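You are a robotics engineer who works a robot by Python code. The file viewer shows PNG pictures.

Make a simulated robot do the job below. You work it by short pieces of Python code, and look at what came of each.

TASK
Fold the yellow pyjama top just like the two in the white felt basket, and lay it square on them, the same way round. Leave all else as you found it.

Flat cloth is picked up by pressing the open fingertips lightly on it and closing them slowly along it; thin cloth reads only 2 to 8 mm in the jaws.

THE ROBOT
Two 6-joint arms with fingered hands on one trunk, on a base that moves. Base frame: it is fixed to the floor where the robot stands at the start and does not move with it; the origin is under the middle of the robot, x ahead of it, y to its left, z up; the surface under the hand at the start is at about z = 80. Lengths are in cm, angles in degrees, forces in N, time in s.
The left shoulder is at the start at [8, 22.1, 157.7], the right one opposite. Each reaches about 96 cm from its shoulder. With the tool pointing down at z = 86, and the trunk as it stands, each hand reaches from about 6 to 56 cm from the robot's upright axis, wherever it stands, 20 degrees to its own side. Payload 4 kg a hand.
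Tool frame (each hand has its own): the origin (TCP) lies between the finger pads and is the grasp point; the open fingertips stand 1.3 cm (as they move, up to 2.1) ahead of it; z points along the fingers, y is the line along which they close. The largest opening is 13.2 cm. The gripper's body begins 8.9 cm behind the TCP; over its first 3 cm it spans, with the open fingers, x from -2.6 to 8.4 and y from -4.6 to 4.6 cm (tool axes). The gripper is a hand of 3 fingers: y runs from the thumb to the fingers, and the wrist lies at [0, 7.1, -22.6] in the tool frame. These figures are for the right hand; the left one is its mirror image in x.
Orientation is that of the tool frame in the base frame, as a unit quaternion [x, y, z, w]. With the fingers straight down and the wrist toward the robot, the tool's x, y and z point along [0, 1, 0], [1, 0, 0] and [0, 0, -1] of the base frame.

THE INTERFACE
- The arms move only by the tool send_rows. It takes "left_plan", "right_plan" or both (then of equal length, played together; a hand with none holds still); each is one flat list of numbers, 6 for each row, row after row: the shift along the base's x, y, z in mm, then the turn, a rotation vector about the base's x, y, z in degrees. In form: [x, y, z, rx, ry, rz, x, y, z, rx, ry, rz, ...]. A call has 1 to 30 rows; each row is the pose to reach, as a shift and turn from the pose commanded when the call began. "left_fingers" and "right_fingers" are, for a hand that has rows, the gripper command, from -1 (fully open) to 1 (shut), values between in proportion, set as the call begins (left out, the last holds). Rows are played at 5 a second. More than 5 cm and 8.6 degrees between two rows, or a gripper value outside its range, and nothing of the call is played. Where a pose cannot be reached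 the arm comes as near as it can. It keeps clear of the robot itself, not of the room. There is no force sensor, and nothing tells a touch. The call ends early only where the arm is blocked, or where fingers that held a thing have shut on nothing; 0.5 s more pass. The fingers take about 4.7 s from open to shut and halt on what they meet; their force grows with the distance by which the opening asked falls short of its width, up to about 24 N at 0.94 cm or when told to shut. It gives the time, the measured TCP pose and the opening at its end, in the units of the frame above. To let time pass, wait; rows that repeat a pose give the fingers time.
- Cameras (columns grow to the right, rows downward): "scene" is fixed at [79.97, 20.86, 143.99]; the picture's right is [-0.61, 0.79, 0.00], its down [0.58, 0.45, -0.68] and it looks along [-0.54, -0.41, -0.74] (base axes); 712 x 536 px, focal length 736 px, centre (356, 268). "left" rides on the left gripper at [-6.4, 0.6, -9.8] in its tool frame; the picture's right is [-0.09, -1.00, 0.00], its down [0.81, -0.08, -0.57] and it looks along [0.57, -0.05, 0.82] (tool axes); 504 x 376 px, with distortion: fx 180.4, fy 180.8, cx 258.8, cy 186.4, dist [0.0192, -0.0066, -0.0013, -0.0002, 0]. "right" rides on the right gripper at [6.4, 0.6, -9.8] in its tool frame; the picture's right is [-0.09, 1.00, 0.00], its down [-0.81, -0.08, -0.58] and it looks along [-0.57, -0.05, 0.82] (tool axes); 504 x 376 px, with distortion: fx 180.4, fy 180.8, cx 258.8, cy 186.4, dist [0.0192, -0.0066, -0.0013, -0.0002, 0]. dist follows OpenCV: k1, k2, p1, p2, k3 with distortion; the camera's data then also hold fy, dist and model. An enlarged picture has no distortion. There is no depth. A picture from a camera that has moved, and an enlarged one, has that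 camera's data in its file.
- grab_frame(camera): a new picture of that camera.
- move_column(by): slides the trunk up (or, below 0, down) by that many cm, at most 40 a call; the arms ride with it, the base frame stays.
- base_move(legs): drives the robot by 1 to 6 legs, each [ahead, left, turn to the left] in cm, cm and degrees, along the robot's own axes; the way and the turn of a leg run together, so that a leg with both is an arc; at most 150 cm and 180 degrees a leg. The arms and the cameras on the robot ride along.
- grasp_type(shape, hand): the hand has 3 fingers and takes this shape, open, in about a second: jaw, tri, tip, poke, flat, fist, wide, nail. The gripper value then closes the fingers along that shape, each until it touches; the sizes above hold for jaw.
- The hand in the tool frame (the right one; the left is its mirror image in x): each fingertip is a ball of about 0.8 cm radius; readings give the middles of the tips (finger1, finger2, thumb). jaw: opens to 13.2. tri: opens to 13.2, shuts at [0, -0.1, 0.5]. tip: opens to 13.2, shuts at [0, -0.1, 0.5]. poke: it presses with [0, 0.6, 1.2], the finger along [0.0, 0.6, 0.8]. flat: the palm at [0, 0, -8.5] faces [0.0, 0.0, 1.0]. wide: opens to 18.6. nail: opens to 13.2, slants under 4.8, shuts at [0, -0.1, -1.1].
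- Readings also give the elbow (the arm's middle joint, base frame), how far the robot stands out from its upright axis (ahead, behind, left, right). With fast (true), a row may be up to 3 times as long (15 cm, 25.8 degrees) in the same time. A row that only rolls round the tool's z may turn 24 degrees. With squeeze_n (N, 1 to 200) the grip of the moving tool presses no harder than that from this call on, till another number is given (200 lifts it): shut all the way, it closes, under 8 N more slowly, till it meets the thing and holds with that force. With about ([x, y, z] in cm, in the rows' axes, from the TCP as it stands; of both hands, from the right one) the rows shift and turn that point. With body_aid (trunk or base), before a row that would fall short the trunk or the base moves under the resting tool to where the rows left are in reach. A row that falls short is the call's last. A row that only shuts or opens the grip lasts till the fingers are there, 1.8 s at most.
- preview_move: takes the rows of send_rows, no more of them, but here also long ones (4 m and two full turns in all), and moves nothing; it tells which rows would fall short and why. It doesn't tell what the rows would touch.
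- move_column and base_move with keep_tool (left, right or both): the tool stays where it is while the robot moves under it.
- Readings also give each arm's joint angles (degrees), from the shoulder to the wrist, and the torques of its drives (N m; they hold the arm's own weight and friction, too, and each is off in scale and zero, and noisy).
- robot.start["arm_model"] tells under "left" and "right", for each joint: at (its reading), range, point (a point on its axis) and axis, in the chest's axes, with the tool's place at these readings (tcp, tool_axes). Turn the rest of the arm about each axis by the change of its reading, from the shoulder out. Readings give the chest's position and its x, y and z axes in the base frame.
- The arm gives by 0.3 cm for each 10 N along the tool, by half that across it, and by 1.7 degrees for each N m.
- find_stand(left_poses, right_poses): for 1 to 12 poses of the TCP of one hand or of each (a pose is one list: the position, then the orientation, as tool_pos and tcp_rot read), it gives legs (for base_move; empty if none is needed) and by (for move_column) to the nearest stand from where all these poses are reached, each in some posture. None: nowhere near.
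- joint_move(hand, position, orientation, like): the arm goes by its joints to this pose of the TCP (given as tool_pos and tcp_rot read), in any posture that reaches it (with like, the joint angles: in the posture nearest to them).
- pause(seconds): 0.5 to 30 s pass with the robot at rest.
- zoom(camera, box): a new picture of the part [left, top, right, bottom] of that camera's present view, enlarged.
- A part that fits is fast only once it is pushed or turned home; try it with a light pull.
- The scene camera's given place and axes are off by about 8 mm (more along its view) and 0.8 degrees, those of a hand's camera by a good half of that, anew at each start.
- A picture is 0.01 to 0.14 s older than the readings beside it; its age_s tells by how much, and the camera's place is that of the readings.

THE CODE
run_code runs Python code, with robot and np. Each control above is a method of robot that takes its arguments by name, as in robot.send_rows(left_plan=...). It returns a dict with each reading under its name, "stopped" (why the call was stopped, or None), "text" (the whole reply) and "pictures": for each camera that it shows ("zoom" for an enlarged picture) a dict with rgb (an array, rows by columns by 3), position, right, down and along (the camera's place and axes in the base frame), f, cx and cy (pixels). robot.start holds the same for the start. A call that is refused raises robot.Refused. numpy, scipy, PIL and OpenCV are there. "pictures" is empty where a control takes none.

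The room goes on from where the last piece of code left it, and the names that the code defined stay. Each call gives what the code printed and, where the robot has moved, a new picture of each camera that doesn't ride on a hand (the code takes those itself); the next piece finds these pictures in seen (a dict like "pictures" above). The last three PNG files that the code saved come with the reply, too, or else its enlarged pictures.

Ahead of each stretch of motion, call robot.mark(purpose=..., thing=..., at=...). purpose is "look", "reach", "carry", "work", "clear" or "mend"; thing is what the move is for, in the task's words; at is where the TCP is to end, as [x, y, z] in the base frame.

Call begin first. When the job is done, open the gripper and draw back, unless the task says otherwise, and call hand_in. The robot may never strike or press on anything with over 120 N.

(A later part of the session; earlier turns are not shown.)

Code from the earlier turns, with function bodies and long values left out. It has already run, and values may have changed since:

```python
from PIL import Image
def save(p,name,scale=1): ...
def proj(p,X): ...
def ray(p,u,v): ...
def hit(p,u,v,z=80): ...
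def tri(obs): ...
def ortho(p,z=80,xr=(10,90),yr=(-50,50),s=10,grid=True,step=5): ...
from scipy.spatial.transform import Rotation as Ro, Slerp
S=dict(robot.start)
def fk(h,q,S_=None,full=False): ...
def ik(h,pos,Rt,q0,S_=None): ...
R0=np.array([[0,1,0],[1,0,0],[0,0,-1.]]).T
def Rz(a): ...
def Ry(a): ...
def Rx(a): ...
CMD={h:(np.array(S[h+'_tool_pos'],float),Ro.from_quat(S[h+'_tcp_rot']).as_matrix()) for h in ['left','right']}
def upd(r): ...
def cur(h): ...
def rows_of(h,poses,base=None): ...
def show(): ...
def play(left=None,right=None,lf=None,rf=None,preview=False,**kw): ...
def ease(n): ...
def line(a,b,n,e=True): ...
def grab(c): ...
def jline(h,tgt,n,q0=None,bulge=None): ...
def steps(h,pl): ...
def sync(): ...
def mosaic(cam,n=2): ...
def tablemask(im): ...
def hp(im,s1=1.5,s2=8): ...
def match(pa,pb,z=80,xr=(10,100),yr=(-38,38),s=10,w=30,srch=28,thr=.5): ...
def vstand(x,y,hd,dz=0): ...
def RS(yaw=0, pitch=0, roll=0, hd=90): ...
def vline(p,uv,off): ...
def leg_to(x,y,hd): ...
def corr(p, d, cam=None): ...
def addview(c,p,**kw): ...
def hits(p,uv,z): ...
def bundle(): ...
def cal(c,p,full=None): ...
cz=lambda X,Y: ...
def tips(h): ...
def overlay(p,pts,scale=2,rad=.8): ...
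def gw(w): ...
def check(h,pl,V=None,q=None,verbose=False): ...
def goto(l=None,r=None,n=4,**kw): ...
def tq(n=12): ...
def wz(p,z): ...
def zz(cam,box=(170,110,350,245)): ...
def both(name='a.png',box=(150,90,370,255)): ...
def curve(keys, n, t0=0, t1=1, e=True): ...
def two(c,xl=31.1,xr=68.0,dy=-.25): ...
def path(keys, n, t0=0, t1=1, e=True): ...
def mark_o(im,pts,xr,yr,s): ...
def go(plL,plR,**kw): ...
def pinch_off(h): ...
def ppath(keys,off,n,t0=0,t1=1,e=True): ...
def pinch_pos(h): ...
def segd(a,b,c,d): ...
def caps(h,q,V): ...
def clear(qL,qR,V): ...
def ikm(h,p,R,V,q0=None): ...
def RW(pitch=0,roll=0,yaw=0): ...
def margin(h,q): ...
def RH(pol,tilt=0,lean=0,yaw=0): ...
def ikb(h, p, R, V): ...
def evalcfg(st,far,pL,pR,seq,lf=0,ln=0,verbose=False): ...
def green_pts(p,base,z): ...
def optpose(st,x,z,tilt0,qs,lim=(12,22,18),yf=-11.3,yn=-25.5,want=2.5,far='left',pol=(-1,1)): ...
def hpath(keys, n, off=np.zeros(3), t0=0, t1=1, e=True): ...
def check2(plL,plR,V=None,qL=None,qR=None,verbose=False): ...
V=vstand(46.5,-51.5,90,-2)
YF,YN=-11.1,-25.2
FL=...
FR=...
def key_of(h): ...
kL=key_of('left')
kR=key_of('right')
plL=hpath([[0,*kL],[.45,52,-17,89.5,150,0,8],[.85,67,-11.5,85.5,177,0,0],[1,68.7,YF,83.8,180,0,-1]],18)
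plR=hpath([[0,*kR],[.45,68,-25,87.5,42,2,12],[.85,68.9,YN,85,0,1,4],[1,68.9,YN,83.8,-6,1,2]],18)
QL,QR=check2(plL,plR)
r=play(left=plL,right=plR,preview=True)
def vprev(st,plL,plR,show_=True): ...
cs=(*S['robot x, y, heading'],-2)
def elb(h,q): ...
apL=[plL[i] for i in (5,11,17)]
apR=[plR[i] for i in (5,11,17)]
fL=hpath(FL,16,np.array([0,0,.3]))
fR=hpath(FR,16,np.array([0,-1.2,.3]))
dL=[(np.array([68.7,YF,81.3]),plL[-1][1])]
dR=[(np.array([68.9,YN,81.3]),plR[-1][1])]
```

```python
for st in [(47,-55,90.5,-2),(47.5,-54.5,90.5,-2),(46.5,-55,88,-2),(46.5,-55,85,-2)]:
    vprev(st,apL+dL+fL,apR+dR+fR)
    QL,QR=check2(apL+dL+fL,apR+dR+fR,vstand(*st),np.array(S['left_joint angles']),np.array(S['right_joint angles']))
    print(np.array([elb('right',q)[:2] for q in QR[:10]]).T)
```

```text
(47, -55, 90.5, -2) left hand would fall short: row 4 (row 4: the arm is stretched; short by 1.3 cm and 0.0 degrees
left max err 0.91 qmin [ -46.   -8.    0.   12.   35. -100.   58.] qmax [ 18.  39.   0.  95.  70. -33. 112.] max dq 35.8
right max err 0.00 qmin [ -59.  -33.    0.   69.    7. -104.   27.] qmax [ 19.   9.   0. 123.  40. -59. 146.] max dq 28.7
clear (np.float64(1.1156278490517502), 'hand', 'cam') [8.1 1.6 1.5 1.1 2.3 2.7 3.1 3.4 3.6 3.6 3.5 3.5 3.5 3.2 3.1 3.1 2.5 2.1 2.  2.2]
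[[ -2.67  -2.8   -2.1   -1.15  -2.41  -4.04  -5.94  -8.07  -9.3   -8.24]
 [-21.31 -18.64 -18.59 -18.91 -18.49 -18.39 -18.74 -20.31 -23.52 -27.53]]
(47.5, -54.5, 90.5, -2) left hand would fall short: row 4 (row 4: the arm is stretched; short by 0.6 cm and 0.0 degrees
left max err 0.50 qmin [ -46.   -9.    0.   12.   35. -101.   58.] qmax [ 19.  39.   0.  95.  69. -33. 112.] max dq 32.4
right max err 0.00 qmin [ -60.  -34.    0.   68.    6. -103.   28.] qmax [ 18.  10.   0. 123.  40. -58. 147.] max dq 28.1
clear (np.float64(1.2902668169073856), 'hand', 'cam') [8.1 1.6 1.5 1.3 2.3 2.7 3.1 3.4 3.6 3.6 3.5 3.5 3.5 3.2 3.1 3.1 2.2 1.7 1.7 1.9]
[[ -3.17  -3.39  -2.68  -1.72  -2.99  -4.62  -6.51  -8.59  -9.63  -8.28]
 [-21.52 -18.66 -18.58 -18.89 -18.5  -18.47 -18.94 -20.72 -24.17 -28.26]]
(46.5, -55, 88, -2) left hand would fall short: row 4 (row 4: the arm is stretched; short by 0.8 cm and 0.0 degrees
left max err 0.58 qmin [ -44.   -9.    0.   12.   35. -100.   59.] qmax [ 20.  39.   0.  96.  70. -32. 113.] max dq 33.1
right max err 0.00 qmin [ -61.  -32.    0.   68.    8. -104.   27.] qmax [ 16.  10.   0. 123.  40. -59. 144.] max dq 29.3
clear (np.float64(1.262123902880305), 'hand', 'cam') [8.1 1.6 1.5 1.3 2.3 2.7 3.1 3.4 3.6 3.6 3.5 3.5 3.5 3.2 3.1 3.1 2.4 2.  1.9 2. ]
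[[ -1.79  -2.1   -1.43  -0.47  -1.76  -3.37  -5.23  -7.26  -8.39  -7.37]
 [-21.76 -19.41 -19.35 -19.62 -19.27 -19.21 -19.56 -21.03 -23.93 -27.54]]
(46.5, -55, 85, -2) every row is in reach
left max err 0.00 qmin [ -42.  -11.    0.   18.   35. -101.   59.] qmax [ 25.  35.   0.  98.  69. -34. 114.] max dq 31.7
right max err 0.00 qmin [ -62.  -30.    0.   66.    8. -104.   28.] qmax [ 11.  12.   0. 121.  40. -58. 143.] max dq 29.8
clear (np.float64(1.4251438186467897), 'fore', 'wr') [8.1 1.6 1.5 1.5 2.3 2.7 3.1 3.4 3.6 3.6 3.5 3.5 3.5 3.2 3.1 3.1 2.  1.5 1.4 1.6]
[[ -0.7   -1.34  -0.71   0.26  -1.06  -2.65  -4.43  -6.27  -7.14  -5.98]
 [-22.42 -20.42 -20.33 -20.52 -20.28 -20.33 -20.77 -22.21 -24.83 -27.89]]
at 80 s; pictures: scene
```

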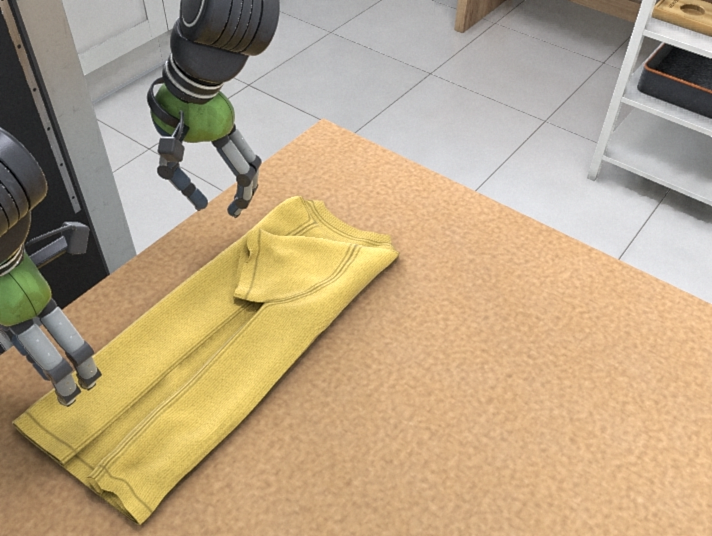

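```python
robot.mark(purpose='reach',thing='yellow pyjama top',at=[68.9,YN,81.5])
r=robot.base_move(legs=[leg_to(46.0,-53.8,86.5)]);upd(r);sync();show()
kL=key_of('left');kR=key_of('right')
plL=hpath([[0,*kL],[.45,52,-18,89.5,150,0,8],[.85,67,-11.5,85.5,177,0,0],[1,68.7,YF,83.8,180,0,-1]],18)
plR=hpath([[0,*kR],[.45,68,-25.5,87.5,42,2,12],[.85,68.9,YN,85,0,1,4],[1,68.9,YN,83.8,-6,1,2]],18)
print(steps('left',plL),steps('right',plR))
QL,QR=check2(plL+dL+fL,plR+dR+fR)
t=vprev((*S['robot x, y, heading'],S['chest position'][2]-157.65),[plL[i] for i in(5,11,17)]+dL+fL,[plR[i] for i in(5,11,17)]+dR+fR)
if 'every' in t:
    go(plL,plR,lf=gw(4.2),rf=gw(4.2))
    print(np.array(tips('left')+tips('right')))
    P9=grab('right');P9l=grab('left')
    xr,yr=(58,78),(-32,-4)
    T=tips('left')+tips('right')
    o1=mark_o(ortho(cal('right',P9),81.1,xr,yr,26),T,xr,yr,26);o2=mark_o(ortho(cal('left',P9l),81.1,xr,yr,26),T,xr,yr,26)
    Image.fromarray(np.hstack([o2,o1])).save('a.png');Image.fromarray(np.hstack([P9l['rgb'],P9['rgb']])).resize((1512,564)).save('b.png')
```

```text
left [ 39.51 -31.81  86.08] cmd [ 39.51 -31.81  86.08] roterr 0.0 w 3.01 q [-34.2, -26.3, 0.0, 104.1, 28.5, -91.4, 55.1] tq [0.3, -0.06, 0.08, 5.5, 0.33, -0.29, 0.04]
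right [ 66.71 -27.76  86.  ] cmd [ 66.71 -27.76  86.  ] roterr 0.0 w 3.04 q [-9.4, -25.1, 0.0, 103.8, 3.9, -102.3, 9.6] tq [-0.15, -0.14, 0.0, 6.08, 0.17, -0.22, 0.0]
t 81.4 stopped None base [45.98, -53.93, 85.9] chest [46.11, -53.89, 155.67]
(np.float64(3.416686967722254), np.float64(5.752959040996731)) (np.float64(0.5508719479023171), np.float64(8.468141173476438))
left max err 0.19 qmin [ -44.  -24.    0.   12.   29. -101.   57.] qmax [ 23.  38.   0. 104.  70. -32. 114.] max dq 23.8
right max err 0.00 qmin [ -62.  -32.    0.   68.    5. -104.   11.] qmax [ 14.  10.   0. 122.  40. -59. 144.] max dq 16.5
clear (np.float64(1.3854736193873198), 'hand', 'cam') [10.2  9.7  9.3  8.9  8.6  8.2  6.9  5.7  4.5  3.2  2.1  1.5  1.4  1.4  1.5  1.5  1.6  1.5  1.4  2.3  2.7  3.1  3.4  3.6  3.6  3.5  3.5  3.5  3.2  3.1  3.1
  2.3  1.8  1.7  1.8]
(45.98, -53.93, 85.9, -1.9800000000000182) every row is in reach
every row is in reach
left fingertips at the last pose, as now bent (base frame): [[66.4, -10.0, 83.3], [66.4, -12.4, 83.3], [71.1, -11.2, 83.4]]
right fingertips at the last pose, as now bent (base frame): [[71.3, -24.3, 83.4], [71.0, -26.7, 83.3], [66.5, -25.0, 83.4]]
left [ 68.74 -11.13  83.82] cmd [ 68.7 -11.1  83.8] roterr 0.1 w 4.16 q [-43.8, 26.9, 0.0, 38.9, 41.3, -42.2, 112.4] tq [0.21, 17.6, 0.05, 5.49, 0.2, 0.03, 0.08]
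right [ 68.84 -25.27  83.83] cmd [ 68.9 -25.2  83.8] roterr 0.2 w 4.19 q [14.2, -21.5, 0.0, 95.9, 38.9, -83.8, 69.6] tq [-0.46, 0.12, 0.01, 6.45, 0.58, 0.03, -0.03]
t 86.2 stopped None base [45.98, -53.93, 85.9] chest [46.25, -53.84, 155.67]
[[ 65.89  -9.94  83.31]
 [ 65.85 -12.37  83.34]
 [ 71.69 -11.08  83.44]
 [ 71.8  -24.44  83.41]
 [ 71.59 -26.78  83.31]
 [ 65.86 -24.89  83.41]]
at 86 s; pictures: scene, a.png, b.png
```

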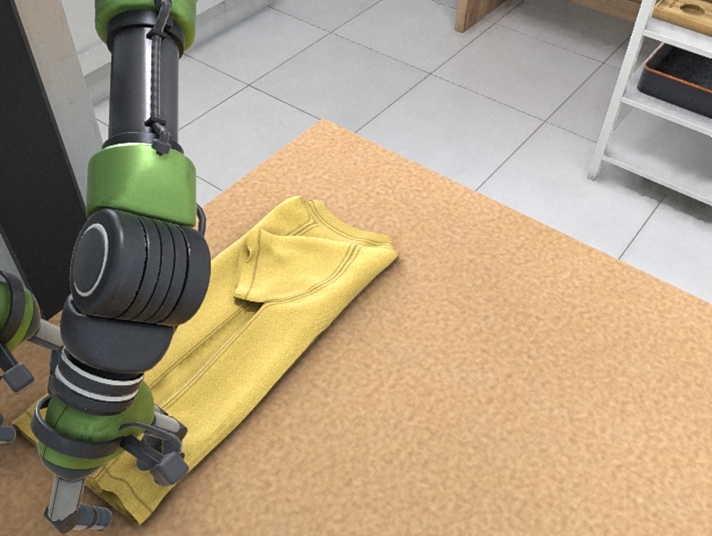

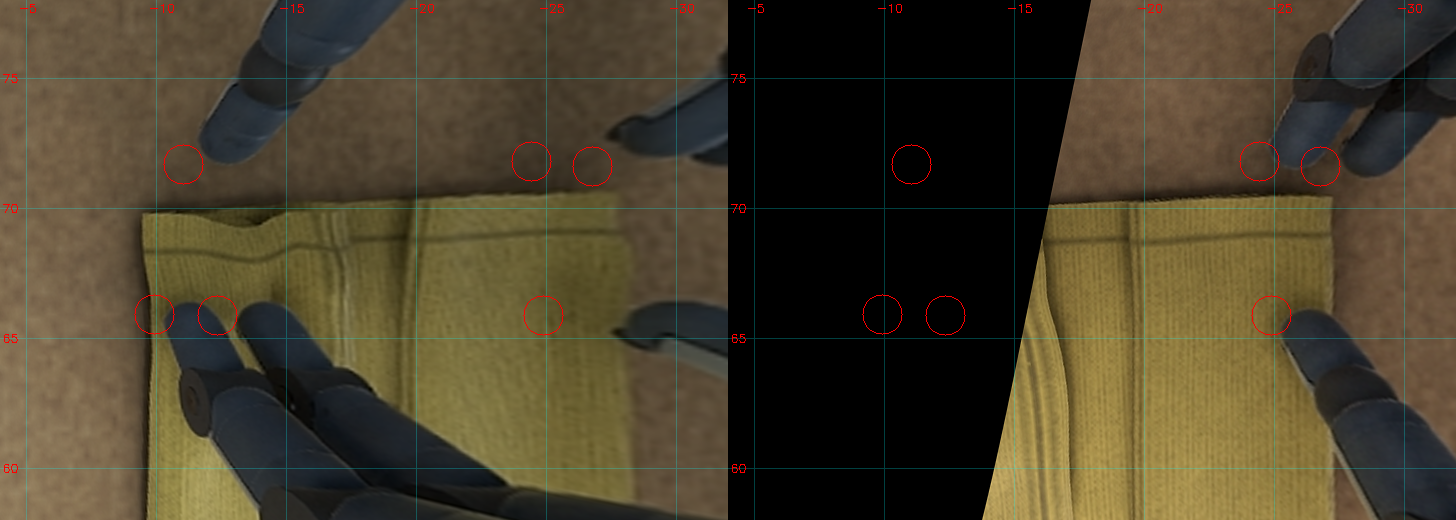

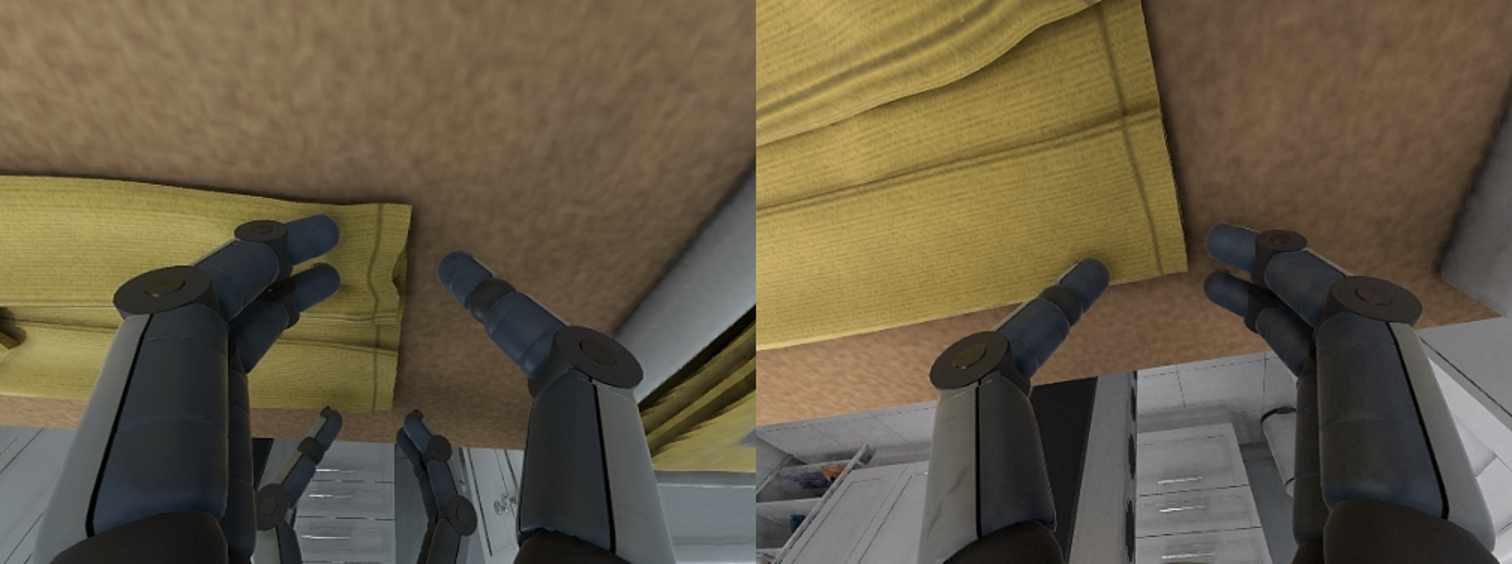

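```python
YF=-11.4
def HP(x,y,z,yaw,tilt,lean): return (np.array([x,y,z],float),Ry(-tilt)@Rx(lean)@Rz(yaw)@R0)
go(line(CMD['left'],HP(68.5,YF,81.3,180,-1.5,0),5),line(CMD['right'],HP(69.2,YN,81.3,-4,0,0.5),5))
print(np.array(tips('left')+tips('right')))
robot.mark(purpose='work',thing='yellow pyjama top',at=[68.3,YN,81.3])
r=goto(HP(67.6,YF,81.3,180,-1.5,0),HP(68.5,YN,81.3,-4,0,.5),4,lf=gw(2.4),rf=gw(2.4),squeeze_n=12);show()
print(S['left_fingertips'],S['right_fingertips']);print(np.array(tips('left')+tips('right')))
both('b.png')
```

```text
every row is in reach
left fingertips at the last pose, as now bent (base frame): [[65.6, -10.3, 80.9], [65.6, -12.7, 80.9], [71.5, -11.5, 80.8]]
right fingertips at the last pose, as now bent (base frame): [[72.2, -24.3, 80.9], [72.0, -26.7, 80.8], [66.2, -25.1, 81.0]]
left [ 68.54 -11.39  81.62] cmd [ 68.5 -11.4  81.3] roterr 0.1 w 4.22 q [-44.6, 32.5, 0.0, 24.8, 45.3, -35.5, 105.8] tq [0.09, 16.6, 0.12, 3.39, 0.16, 0.21, -0.07]
right [ 69.1  -25.26  81.67] cmd [ 69.2 -25.2  81.3] roterr 0.3 w 4.26 q [15.3, -18.7, 0.0, 89.7, 38.8, -84.3, 65.8] tq [0.77, 0.03, 0.09, 3.53, -0.16, -0.11, 0.04]
t 87.6 stopped None base [45.97, -53.93, 86.0] chest [46.16, -53.95, 155.69]
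[[ 65.68 -10.19  81.21]
 [ 65.75 -12.55  81.13]
 [ 71.48 -11.33  81.16]
 [ 72.02 -24.32  81.18]
 [ 71.9  -26.67  81.13]
 [ 66.1  -25.01  81.3 ]]
left [ 67.56 -11.38  81.45] cmd [ 67.6 -11.4  81.3] roterr 0.4 w 2.3 q [-43.9, 29.8, 0.0, 29.5, 43.4, -37.5, 107.6] tq [-0.33, 16.16, 0.06, 4.07, 0.5, 0.28, -0.01]
right [ 68.38 -25.23  81.41] cmd [ 68.5 -25.2  81.3] roterr 0.2 w 2.43 q [13.8, -18.7, 0.0, 89.3, 39.3, -83.3, 66.7] tq [-0.28, 1.74, -0.17, 5.35, 0.16, 0.03, 0.05]
t 88.9 stopped None base [45.97, -53.93, 86.0] chest [46.13, -53.88, 155.65]
[[-1.2, 1.55, 0.3], [1.19, 1.81, 0.25], [-0.03, -1.21, 0.15]] [[1.16, 1.4, 0.19], [-1.17, 1.42, 0.31], [0.02, -1.34, 0.01]]
[[ 66.   -10.18  81.19]
 [ 65.74 -12.57  81.26]
 [ 68.76 -11.35  81.26]
 [ 69.85 -24.17  81.23]
 [ 69.72 -26.49  81.08]
 [ 67.04 -25.12  81.4 ]]
at 89 s; pictures: scene, b.png
```

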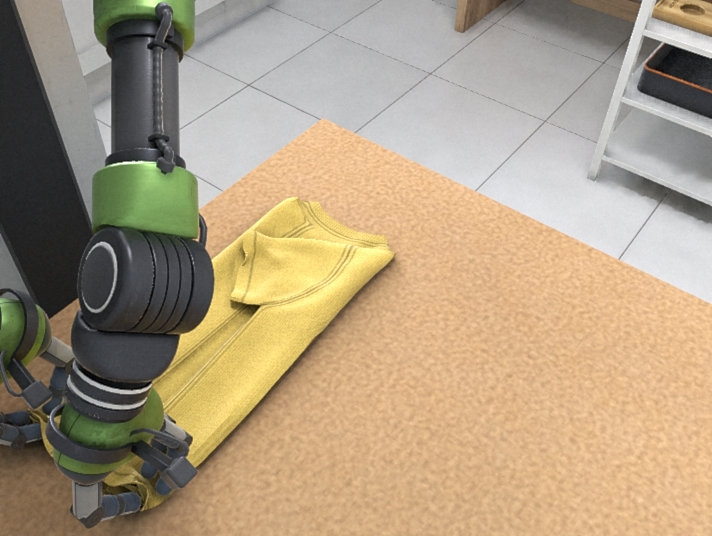

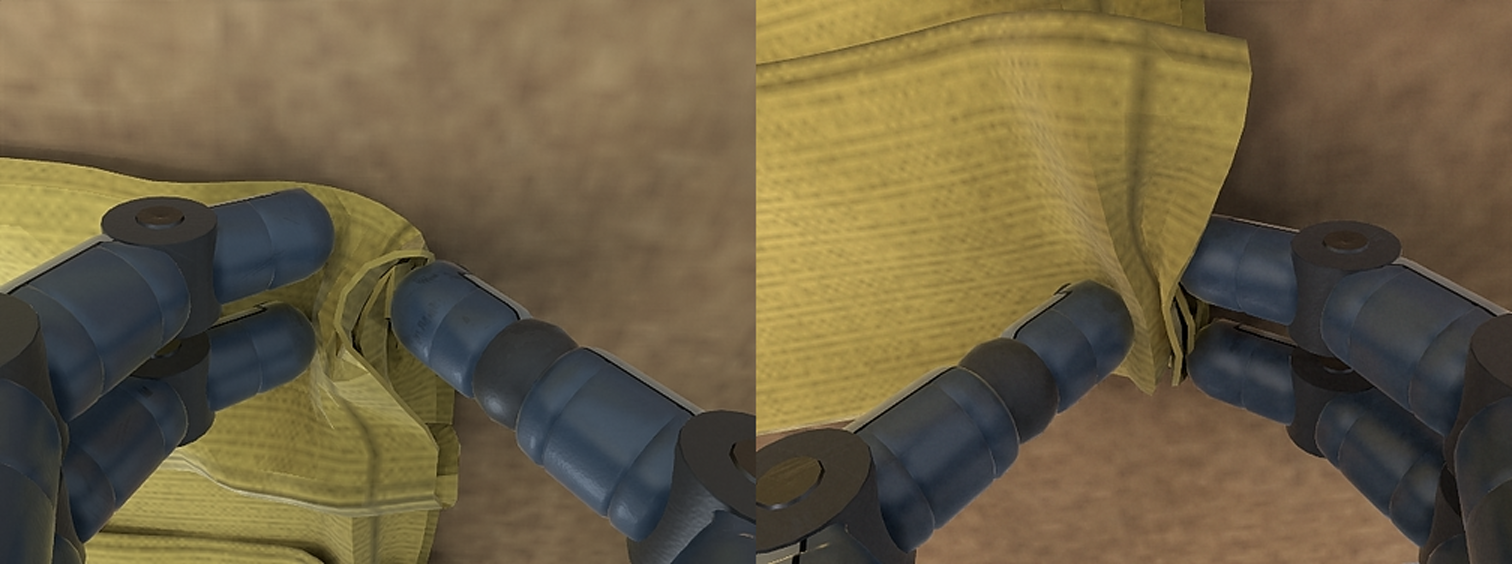

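```python
r=goto(HP(67.2,YF,81.15,180,-1.5,0),HP(68.3,YN,81.15,-4,0,.5),5,lf=1,rf=1,squeeze_n=12);show()
print(S['left_fingertips'],S['right_fingertips']);print(np.array(tips('left')+tips('right')))
both('b.png')
```

```text
left [ 67.36 -11.41  81.48] cmd [ 67.2  -11.4   81.15] roterr 0.3 w 1.22 q [-43.7, 28.9, 0.0, 31.0, 43.2, -38.0, 107.8] tq [-0.24, 13.94, 0.05, 3.22, 0.12, -0.07, 0.11]
right [ 68.23 -25.24  81.43] cmd [ 68.3  -25.2   81.15] roterr 0.2 w 1.12 q [13.3, -18.8, 0.0, 89.4, 39.4, -82.9, 67.1] tq [-0.43, -0.61, 0.29, 4.25, 0.04, 0.09, 0.07]
t 91.0 stopped None base [45.98, -53.93, 85.9] chest [46.16, -53.95, 155.68]
[[-1.23, 1.07, 0.26], [1.27, 1.23, 0.31], [-0.01, -0.7, 0.17]] [[1.22, 0.77, 0.42], [-1.24, 0.87, 0.31], [0.02, -1.07, 0.04]]
[[ 66.29 -10.18  81.25]
 [ 66.12 -12.68  81.21]
 [ 68.05 -11.4   81.29]
 [ 69.08 -24.07  81.02]
 [ 69.01 -26.53  81.1 ]
 [ 67.16 -25.15  81.39]]
at 91 s; pictures: scene, b.png
```

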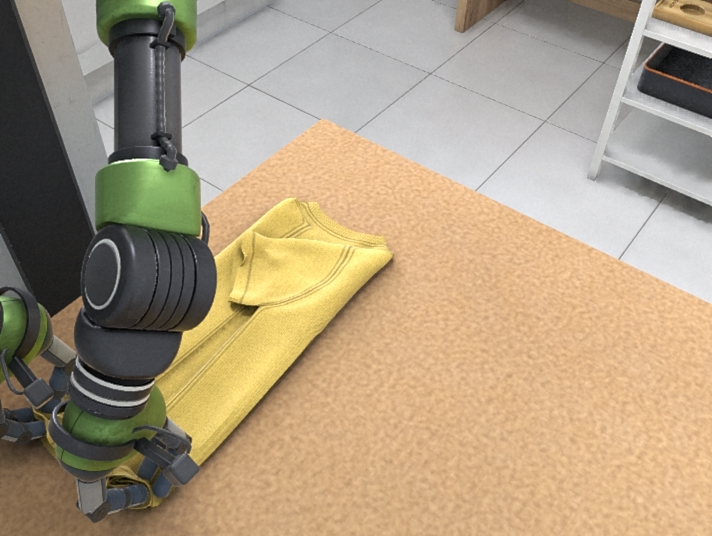

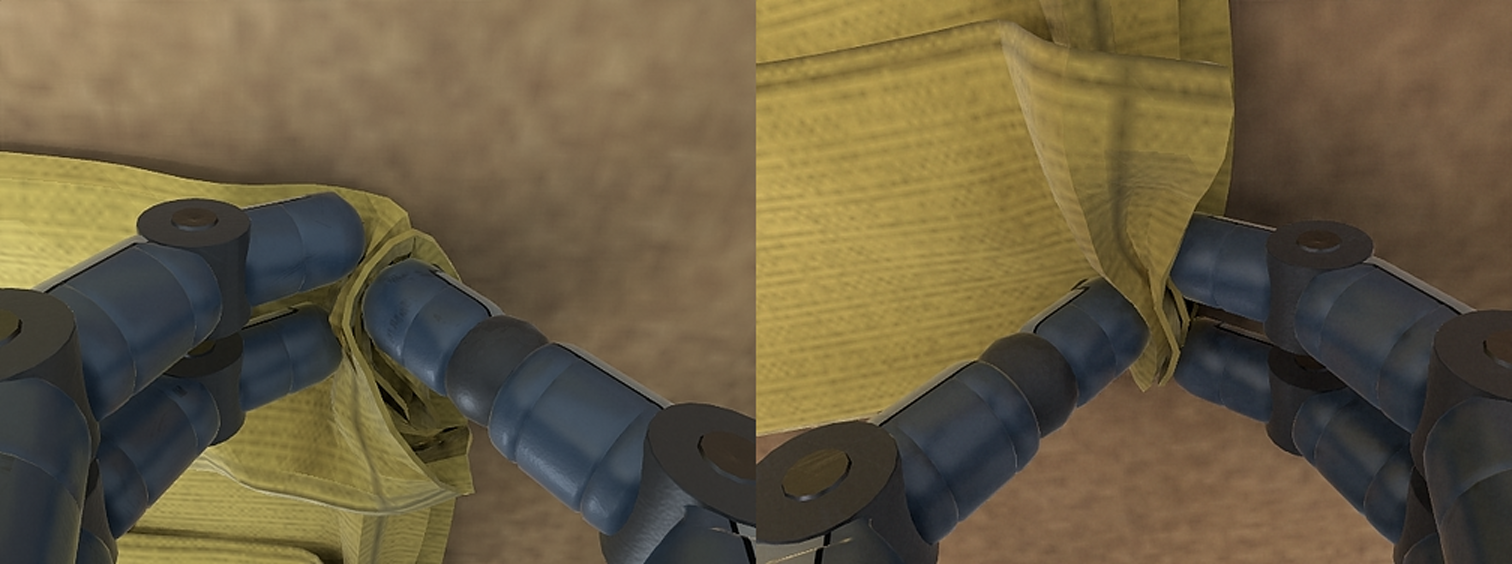

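```python
sc=cal('scene',grab('scene'))
print('far shoulder',hit(sc,393,256,81.2),'near shoulder',hit(sc,291,198,81.8),'collar tips',hit(sc,386,237,80.8),hit(sc,317,202,80.8))
oL,oR=pinch_off('left'),pinch_off('right');print(oL,oR,pinch_pos('left'),pinch_pos('right'))
FL=[[0,67.1,YF,81.1,180,-1.5,0],[.1,66.7,YF,85,180,4,-2],[.3,61.5,YF,92.8,180,12,0],[.5,51,YF-.2,96.6,180,22,2],[.72,39.8,YF-.4,94,180,30,0],[.9,33.7,YF-.5,87.8,180,33,-3],[1,32,YF-.5,84.3,180,33,-3]]
FR=[[0,68.1,YN,81.1,-4,0,.5],[.1,67.6,YN,85,-5,3,6],[.3,62.2,YN,92.8,-5,9,12],[.5,51.4,YN-.2,96.6,-3,15,13],[.72,40,YN-.4,94,0,17,7],[.9,33.7,YN-.5,87.8,0,17,2],[1,32,YN-.5,84.3,0,17,0]]
check2(hpath(FL,25,oL),hpath(FR,25,oR))
plL=hpath(FL,14,oL,0,.42);plR=hpath(FR,14,oR,0,.42)
robot.mark(purpose='work',thing='yellow pyjama top',at=[32,YN-.5,84.5])
go(plL,plR,squeeze_n=14,lf=1,rf=1)
Image.fromarray(np.hstack([grab('left')['rgb'],grab('right')['rgb']])).resize((1512,564)).save('b.png')
```

```text
far shoulder [ 29.15 -10.85  81.2 ] near shoulder [ 29.33 -26.64  81.8 ] collar tips [ 26.72 -13.6   80.8 ] [ 27.02 -24.3   80.8 ]
[0.   0.22 0.25] [ 0.   -0.12  0.26] [ 67.13 -11.41  81.24] [ 68.1  -25.23  81.17]
left max err 0.00 qmin [ -43.   -8.    0.   34.   44. -100.   60.] qmax [ 21.  28.   0.  97.  70. -40. 114.] max dq 7.1
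right max err 0.00 qmin [-63. -31.   0.  67.   8. -82.  68.] qmax [ 13.  10.   0. 121.  39. -58. 144.] max dq 10.3
clear (np.float64(0.9866560083676372), 'fore', 'wr') [1.2 1.7 2.1 2.4 2.7 2.9 3.  3.1 3.1 3.  3.  2.9 2.9 2.8 2.6 2.5 2.4 2.3 2.3 1.9 1.4 1.1 1.  1.  1.1]
every row is in reach
left fingertips at the last pose, as now bent (base frame): [[54.7, -10.4, 95.5], [54.6, -12.8, 95.4], [56.3, -11.6, 96.2]]
right fingertips at the last pose, as now bent (base frame): [[57.0, -24.3, 96.1], [57.0, -26.6, 95.7], [55.1, -25.4, 95.8]]
left [ 55.62 -11.61  96.09] cmd [ 55.65 -11.51  96.06] roterr 0.2 w 0.9 q [-24.4, -2.4, 0.0, 94.3, 53.6, -66.1, 106.7] tq [-0.05, 9.57, 0.08, 6.45, 0.55, 0.17, 0.09]
right [ 56.02 -25.49  96.14] cmd [ 56.1  -25.37  96.02] roterr 0.4 w 0.8 q [-36.9, -28.9, 0.0, 122.0, 17.0, -67.2, 117.7] tq [-0.2, -0.89, 0.27, 7.24, 0.27, 0.52, -0.02]
t 94.8 stopped None base [45.98, -53.93, 85.9] chest [46.17, -53.91, 155.67]
at 95 s; pictures: scene, b.png
```

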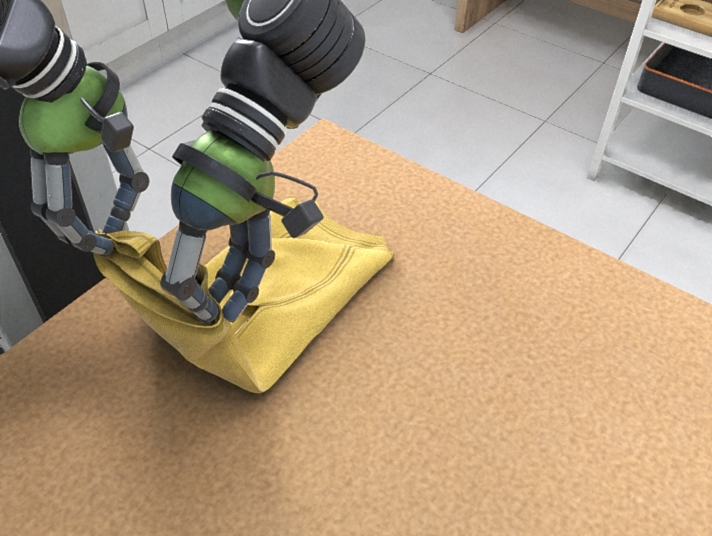

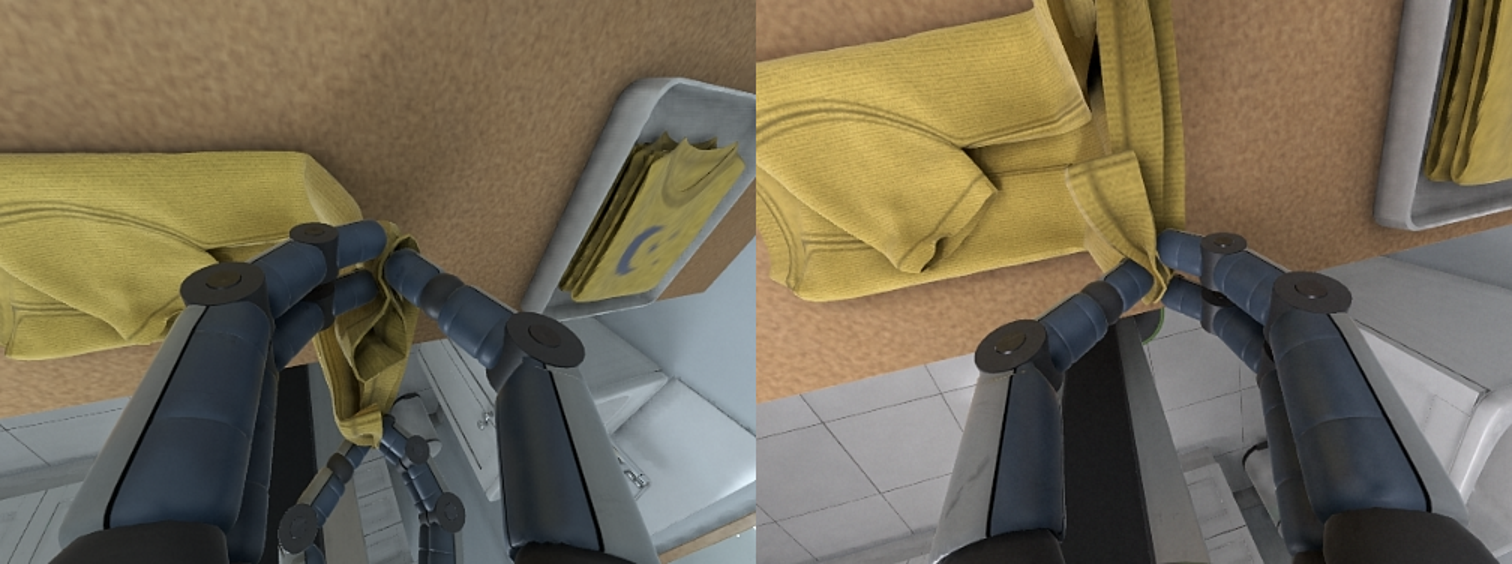

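```python
oL,oR=pinch_off('left'),pinch_off('right')
plL=hpath(FL,18,oL,.42,.96);plR=hpath(FR,18,oR,.42,.96)
go(plL,plR)
print(pinch_pos('left'),pinch_pos('right'))
Pa=grab('right');Pal=grab('left')
Image.fromarray(np.hstack([Pal['rgb'],Pa['rgb']])).resize((1512,564)).save('b.png')
sc=cal('scene',grab('scene'));Image.fromarray(ortho(sc,81.8,(20,56),(-34,-2),24)).save('a.png')
save(zz('scene',(140,160,440,400)),'c.png',1.7)
```

```text
every row is in reach
left fingertips at the last pose, as now bent (base frame): [[31.9, -10.8, 85.2], [31.7, -13.2, 85.3], [33.2, -12.0, 86.3]]
right fingertips at the last pose, as now bent (base frame): [[33.3, -24.6, 86.0], [33.4, -27.0, 86.0], [31.6, -25.8, 85.6]]
left [ 32.5  -11.95  86.09] cmd [ 32.51 -11.88  86.11] roterr 0.2 w 0.86 q [20.7, 2.2, 0.0, 64.4, 66.4, -99.7, 64.1] tq [-0.14, 9.09, 0.13, 4.65, 0.8, -0.47, 0.05]
right [ 32.49 -25.78  86.13] cmd [ 32.54 -25.7   86.08] roterr 0.2 w 0.8 q [-63.2, 7.4, 0.0, 73.6, 12.3, -61.0, 145.0] tq [-0.48, 10.43, 0.16, 6.96, 0.12, 0.17, 0.02]
t 100.3 stopped None base [45.98, -53.93, 85.9] chest [45.96, -53.82, 155.67]
[ 32.54 -11.97  85.68] [ 32.51 -25.77  85.8 ]
at 102 s; pictures: scene, b.png, a.png, c.png
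```

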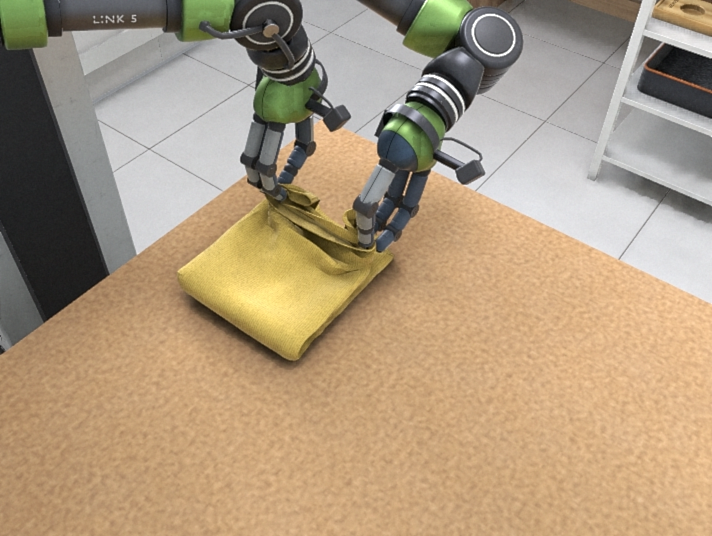

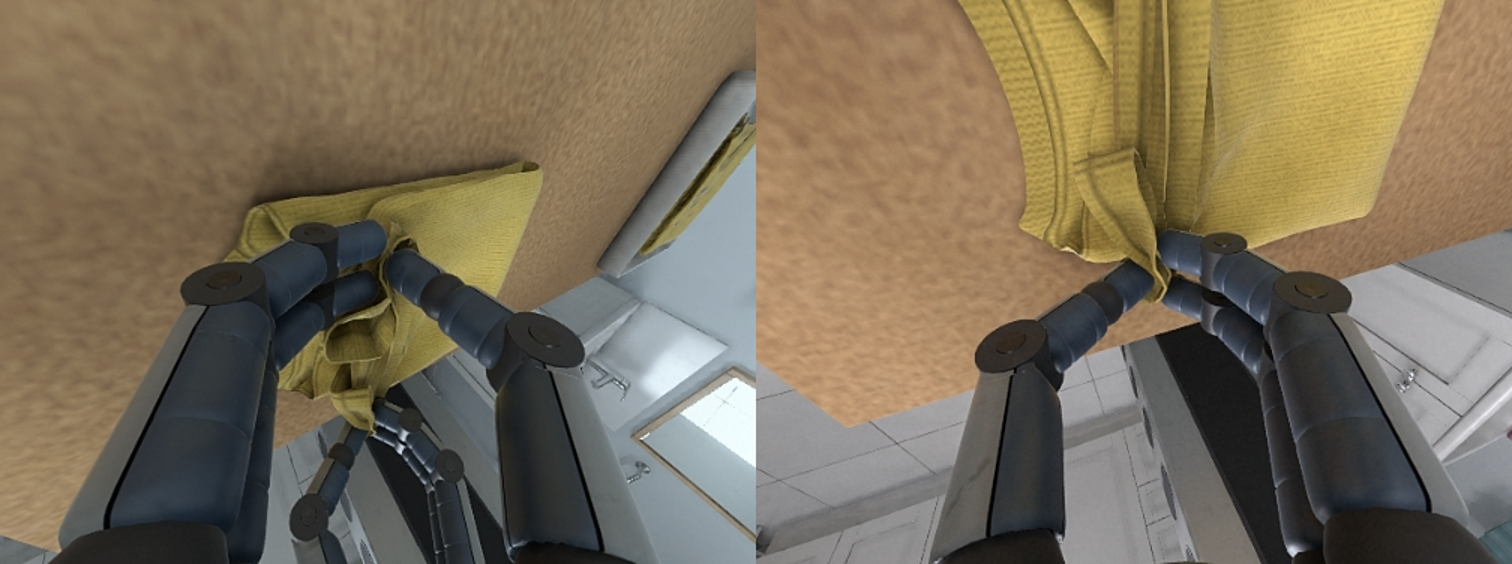

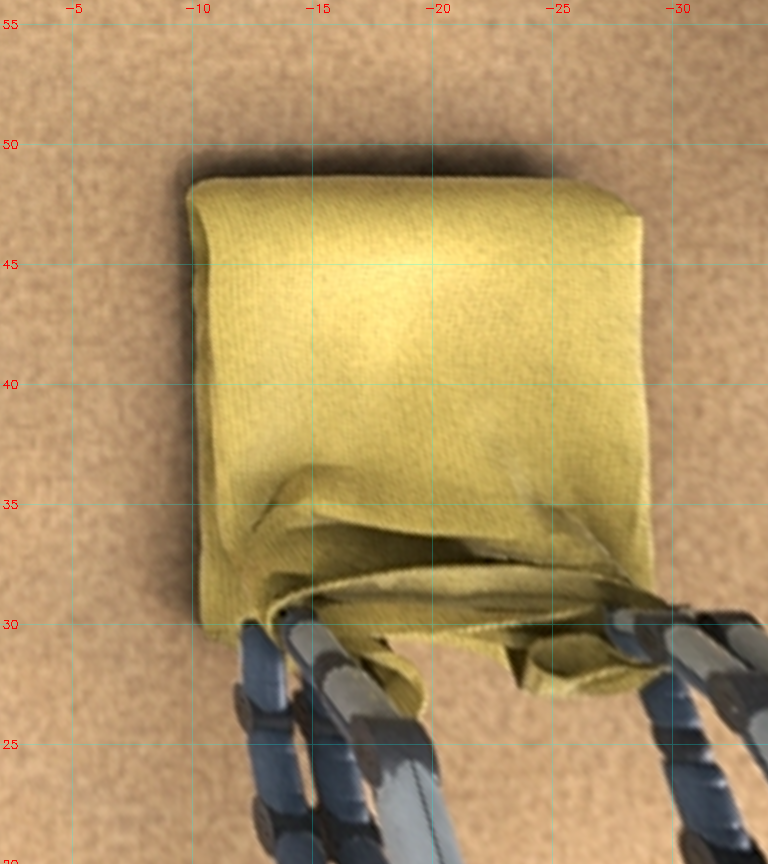

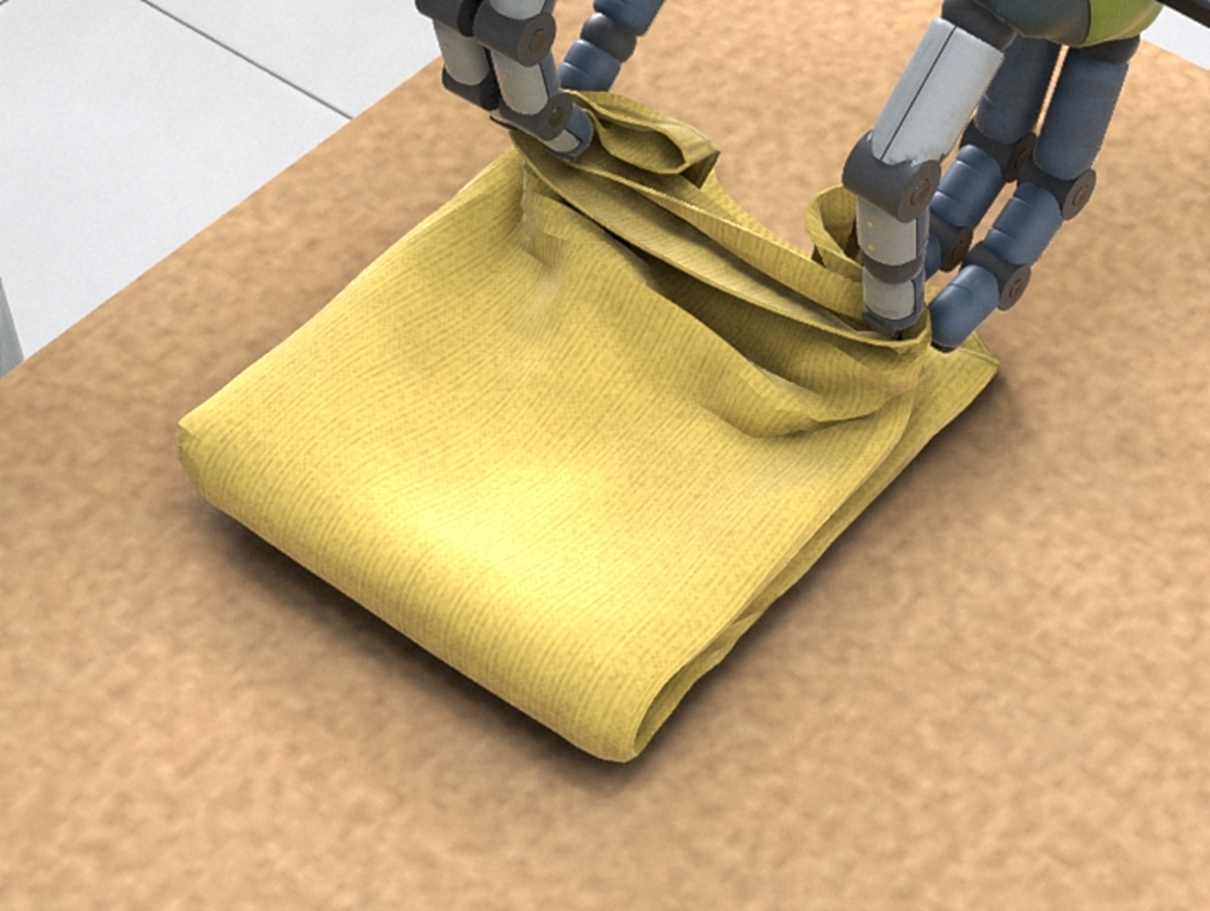

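```python
plL=line(CMD['left'],hpath([[0,31.7,-11.5,84.0,180,33,-3],[1,31.7,-11.5,84.0,180,33,-3]],1,oL)[0],4)
plR=line(CMD['right'],hpath([[0,31.7,-25.4,83.9,0,19,0],[1,31.7,-25.4,83.9,0,19,0]],1,oR)[0],4)
go(plL,plR)
kL=key_of('left');kR=key_of('right');kL[3]%=360;print(np.array(kL),np.array(kR))
plL=hpath([[0,*kL],[.25,kL[0]-.5,kL[1],kL[2]+.1,180,31,-3],[.75,kL[0]-5,kL[1],kL[2]-.2,180,24,-3],[1,kL[0]-6.5,kL[1],kL[2]+2.5,180,22,-3]],13,e=False)
plR=hpath([[0,*kR],[.25,kR[0]-.5,kR[1],kR[2],0,17,0],[.75,kR[0]-5,kR[1],kR[2]-.3,0,8,3],[1,kR[0]-6,kR[1],kR[2]+2.5,0,5,6]],13,e=False)
check2(plL,plR)
play(left=plL,right=plR,preview=True)
save(zz('scene',(140,160,440,400)),'c.png',1.7)
```

```text
every row is in reach
left fingertips at the last pose, as now bent (base frame): [[31.1, -10.4, 83.5], [30.9, -12.8, 83.6], [32.3, -11.6, 84.6]]
right fingertips at the last pose, as now bent (base frame): [[32.5, -24.3, 84.2], [32.6, -26.7, 84.2], [30.9, -25.5, 83.8]]
left [ 31.63 -11.57  84.4 ] cmd [ 31.66 -11.48  84.41] roterr 0.2 w 0.86 q [21.9, 5.0, 0.0, 57.7, 65.3, -99.1, 60.1] tq [-0.36, 9.92, 0.03, 4.56, 0.73, -0.48, 0.03]
right [ 31.68 -25.49  84.29] cmd [ 31.69 -25.4   84.27] roterr 0.3 w 0.8 q [-63.6, 11.4, 0.0, 65.2, 12.1, -58.8, 144.9] tq [0.29, 12.5, 0.2, 6.29, 0.28, 0.31, 0.0]
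t 105.6 stopped None base [45.98, -53.93, 85.9] chest [45.93, -53.8, 155.67]
[ 31.66 -11.48  84.41 180.    33.    -3.  ] [ 31.69 -25.4   84.27   0.    19.     0.  ]
left max err 0.00 qmin [  21.    3.    0.   57.   55. -103.   60.] qmax [ 26.   6.   0.  71.  65. -98.  66.] max dq 3.3
right max err 0.00 qmin [-66.   9.   0.  63.  13. -58. 141.] qmax [-63.  12.   0.  71.  18. -46. 144.] max dq 3.3
clear (np.float64(0.4094430555846902), 'fore', 'wr') [0.4 0.5 0.6 0.7 0.8 0.8 0.9 1.  1.1 1.3 1.3 1.2 1. ]
every row is in reach
left fingertips at the last pose, as now bent (base frame): [[24.4, -10.4, 86.1], [24.2, -12.8, 86.3], [25.9, -11.6, 87.0]]
right fingertips at the last pose, as now bent (base frame): [[26.4, -24.3, 86.6], [26.5, -26.6, 86.4], [24.8, -25.5, 86.5]]
at 106 s; pictures: scene, c.png
```

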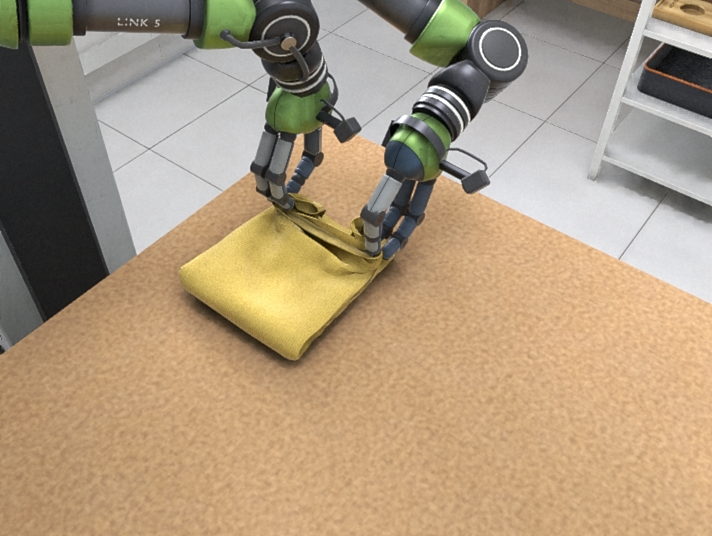

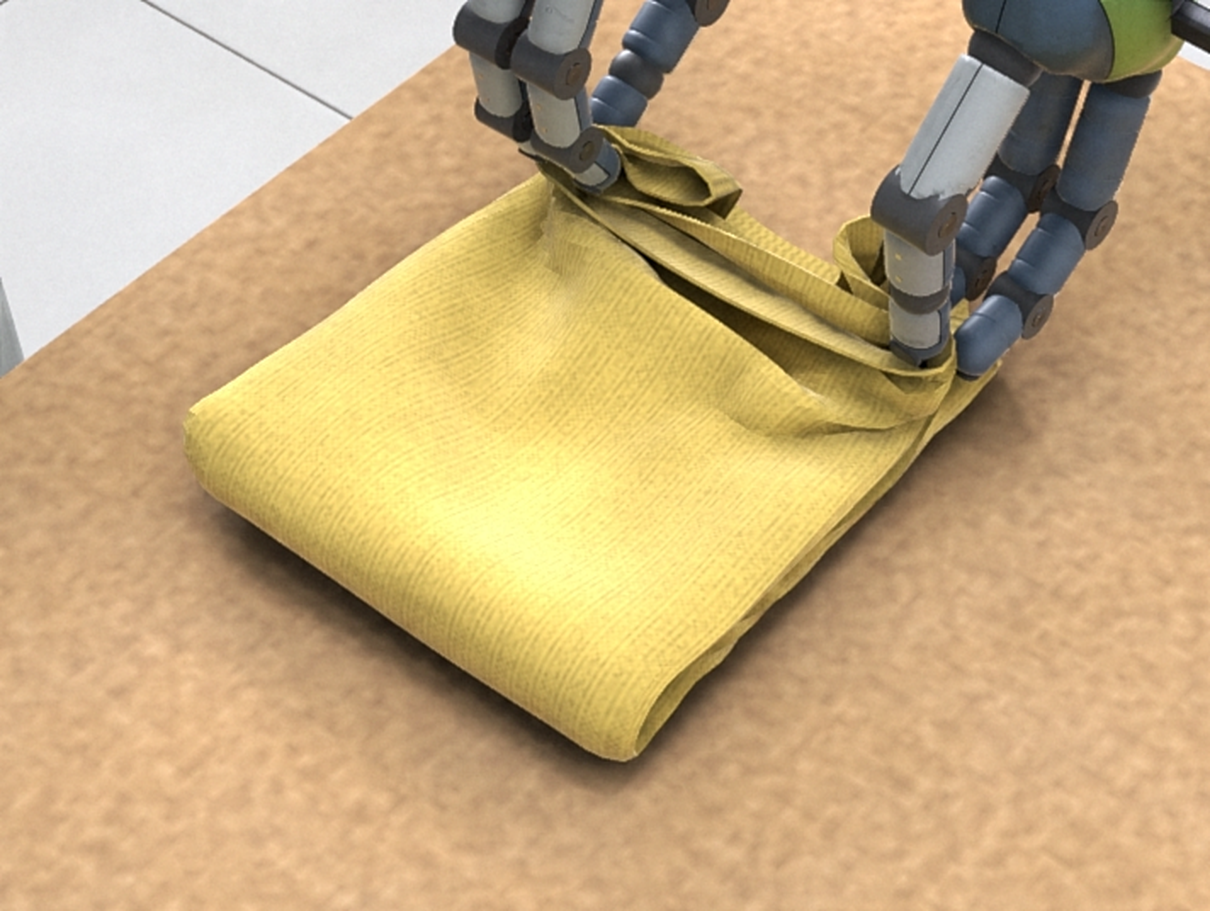

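```python
plL=hpath([[0,*kL],[.25,kL[0]-.8,kL[1],kL[2]+.1,180,32,-3],[.75,kL[0]-5.5,kL[1],kL[2]-.4,180,25,-3],[1,kL[0]-7,kL[1],kL[2]+2.5,180,24,-3]],14,e=False)
plR=hpath([[0,*kR],[.25,kR[0]-.8,kR[1],kR[2],0,17,0],[.75,kR[0]-5.5,kR[1],kR[2]-.4,0,7,3],[1,kR[0]-6.5,kR[1],kR[2]+2.5,0,4,6]],14,e=False)
check2(plL,plR)
robot.mark(purpose='clear',thing='yellow pyjama top',at=[float(x) for x in plR[-1][0]])
go(plL,plR,lf=gw(3),rf=gw(3))
Pa=grab('right');Pal=grab('left')
Image.fromarray(np.hstack([Pal['rgb'],Pa['rgb']])).resize((1512,564)).save('b.png')
sc=cal('scene',grab('scene'));Image.fromarray(ortho(sc,81.8,(20,56),(-34,-2),24)).save('a.png')
save(zz('scene',(140,160,440,400)),'c.png',1.7)
```

```text
left max err 0.00 qmin [  22.    4.    0.   56.   56. -105.   60.] qmax [ 28.   6.   0.  69.  65. -99.  65.] max dq 3.0
right max err 0.00 qmin [-66.   9.   0.  63.  13. -58. 140.] qmax [-63.  12.   0.  71.  19. -45. 144.] max dq 3.2
clear (np.float64(0.4036682595176675), 'fore', 'wr') [0.4 0.5 0.6 0.7 0.8 0.9 1.  1.1 1.3 1.5 1.7 1.8 1.6 1.3]
every row is in reach
left fingertips at the last pose, as now bent (base frame): [[23.9, -10.4, 86.1], [23.7, -12.8, 86.3], [25.4, -11.6, 87.0]]
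right fingertips at the last pose, as now bent (base frame): [[25.9, -24.3, 86.6], [26.0, -26.6, 86.3], [24.3, -25.5, 86.6]]
left [ 24.66 -11.58  86.91] cmd [ 24.66 -11.48  86.91] roterr 0.2 w 3.04 q [28.3, 3.1, 0.0, 69.7, 56.2, -105.1, 64.8] tq [0.11, 9.13, 0.04, 5.22, 0.76, -0.54, 0.1]
right [ 25.16 -25.45  86.81] cmd [ 25.19 -25.4   86.77] roterr 0.2 w 2.94 q [-66.5, 8.9, 0.0, 71.4, 15.6, -46.5, 143.2] tq [-0.12, 11.12, -0.13, 7.02, 0.12, 0.36, 0.03]
t 109.5 stopped None base [45.98, -53.93, 85.9] chest [45.91, -53.82, 155.67]
at 110 s; pictures: scene, b.png, a.png, c.png
```

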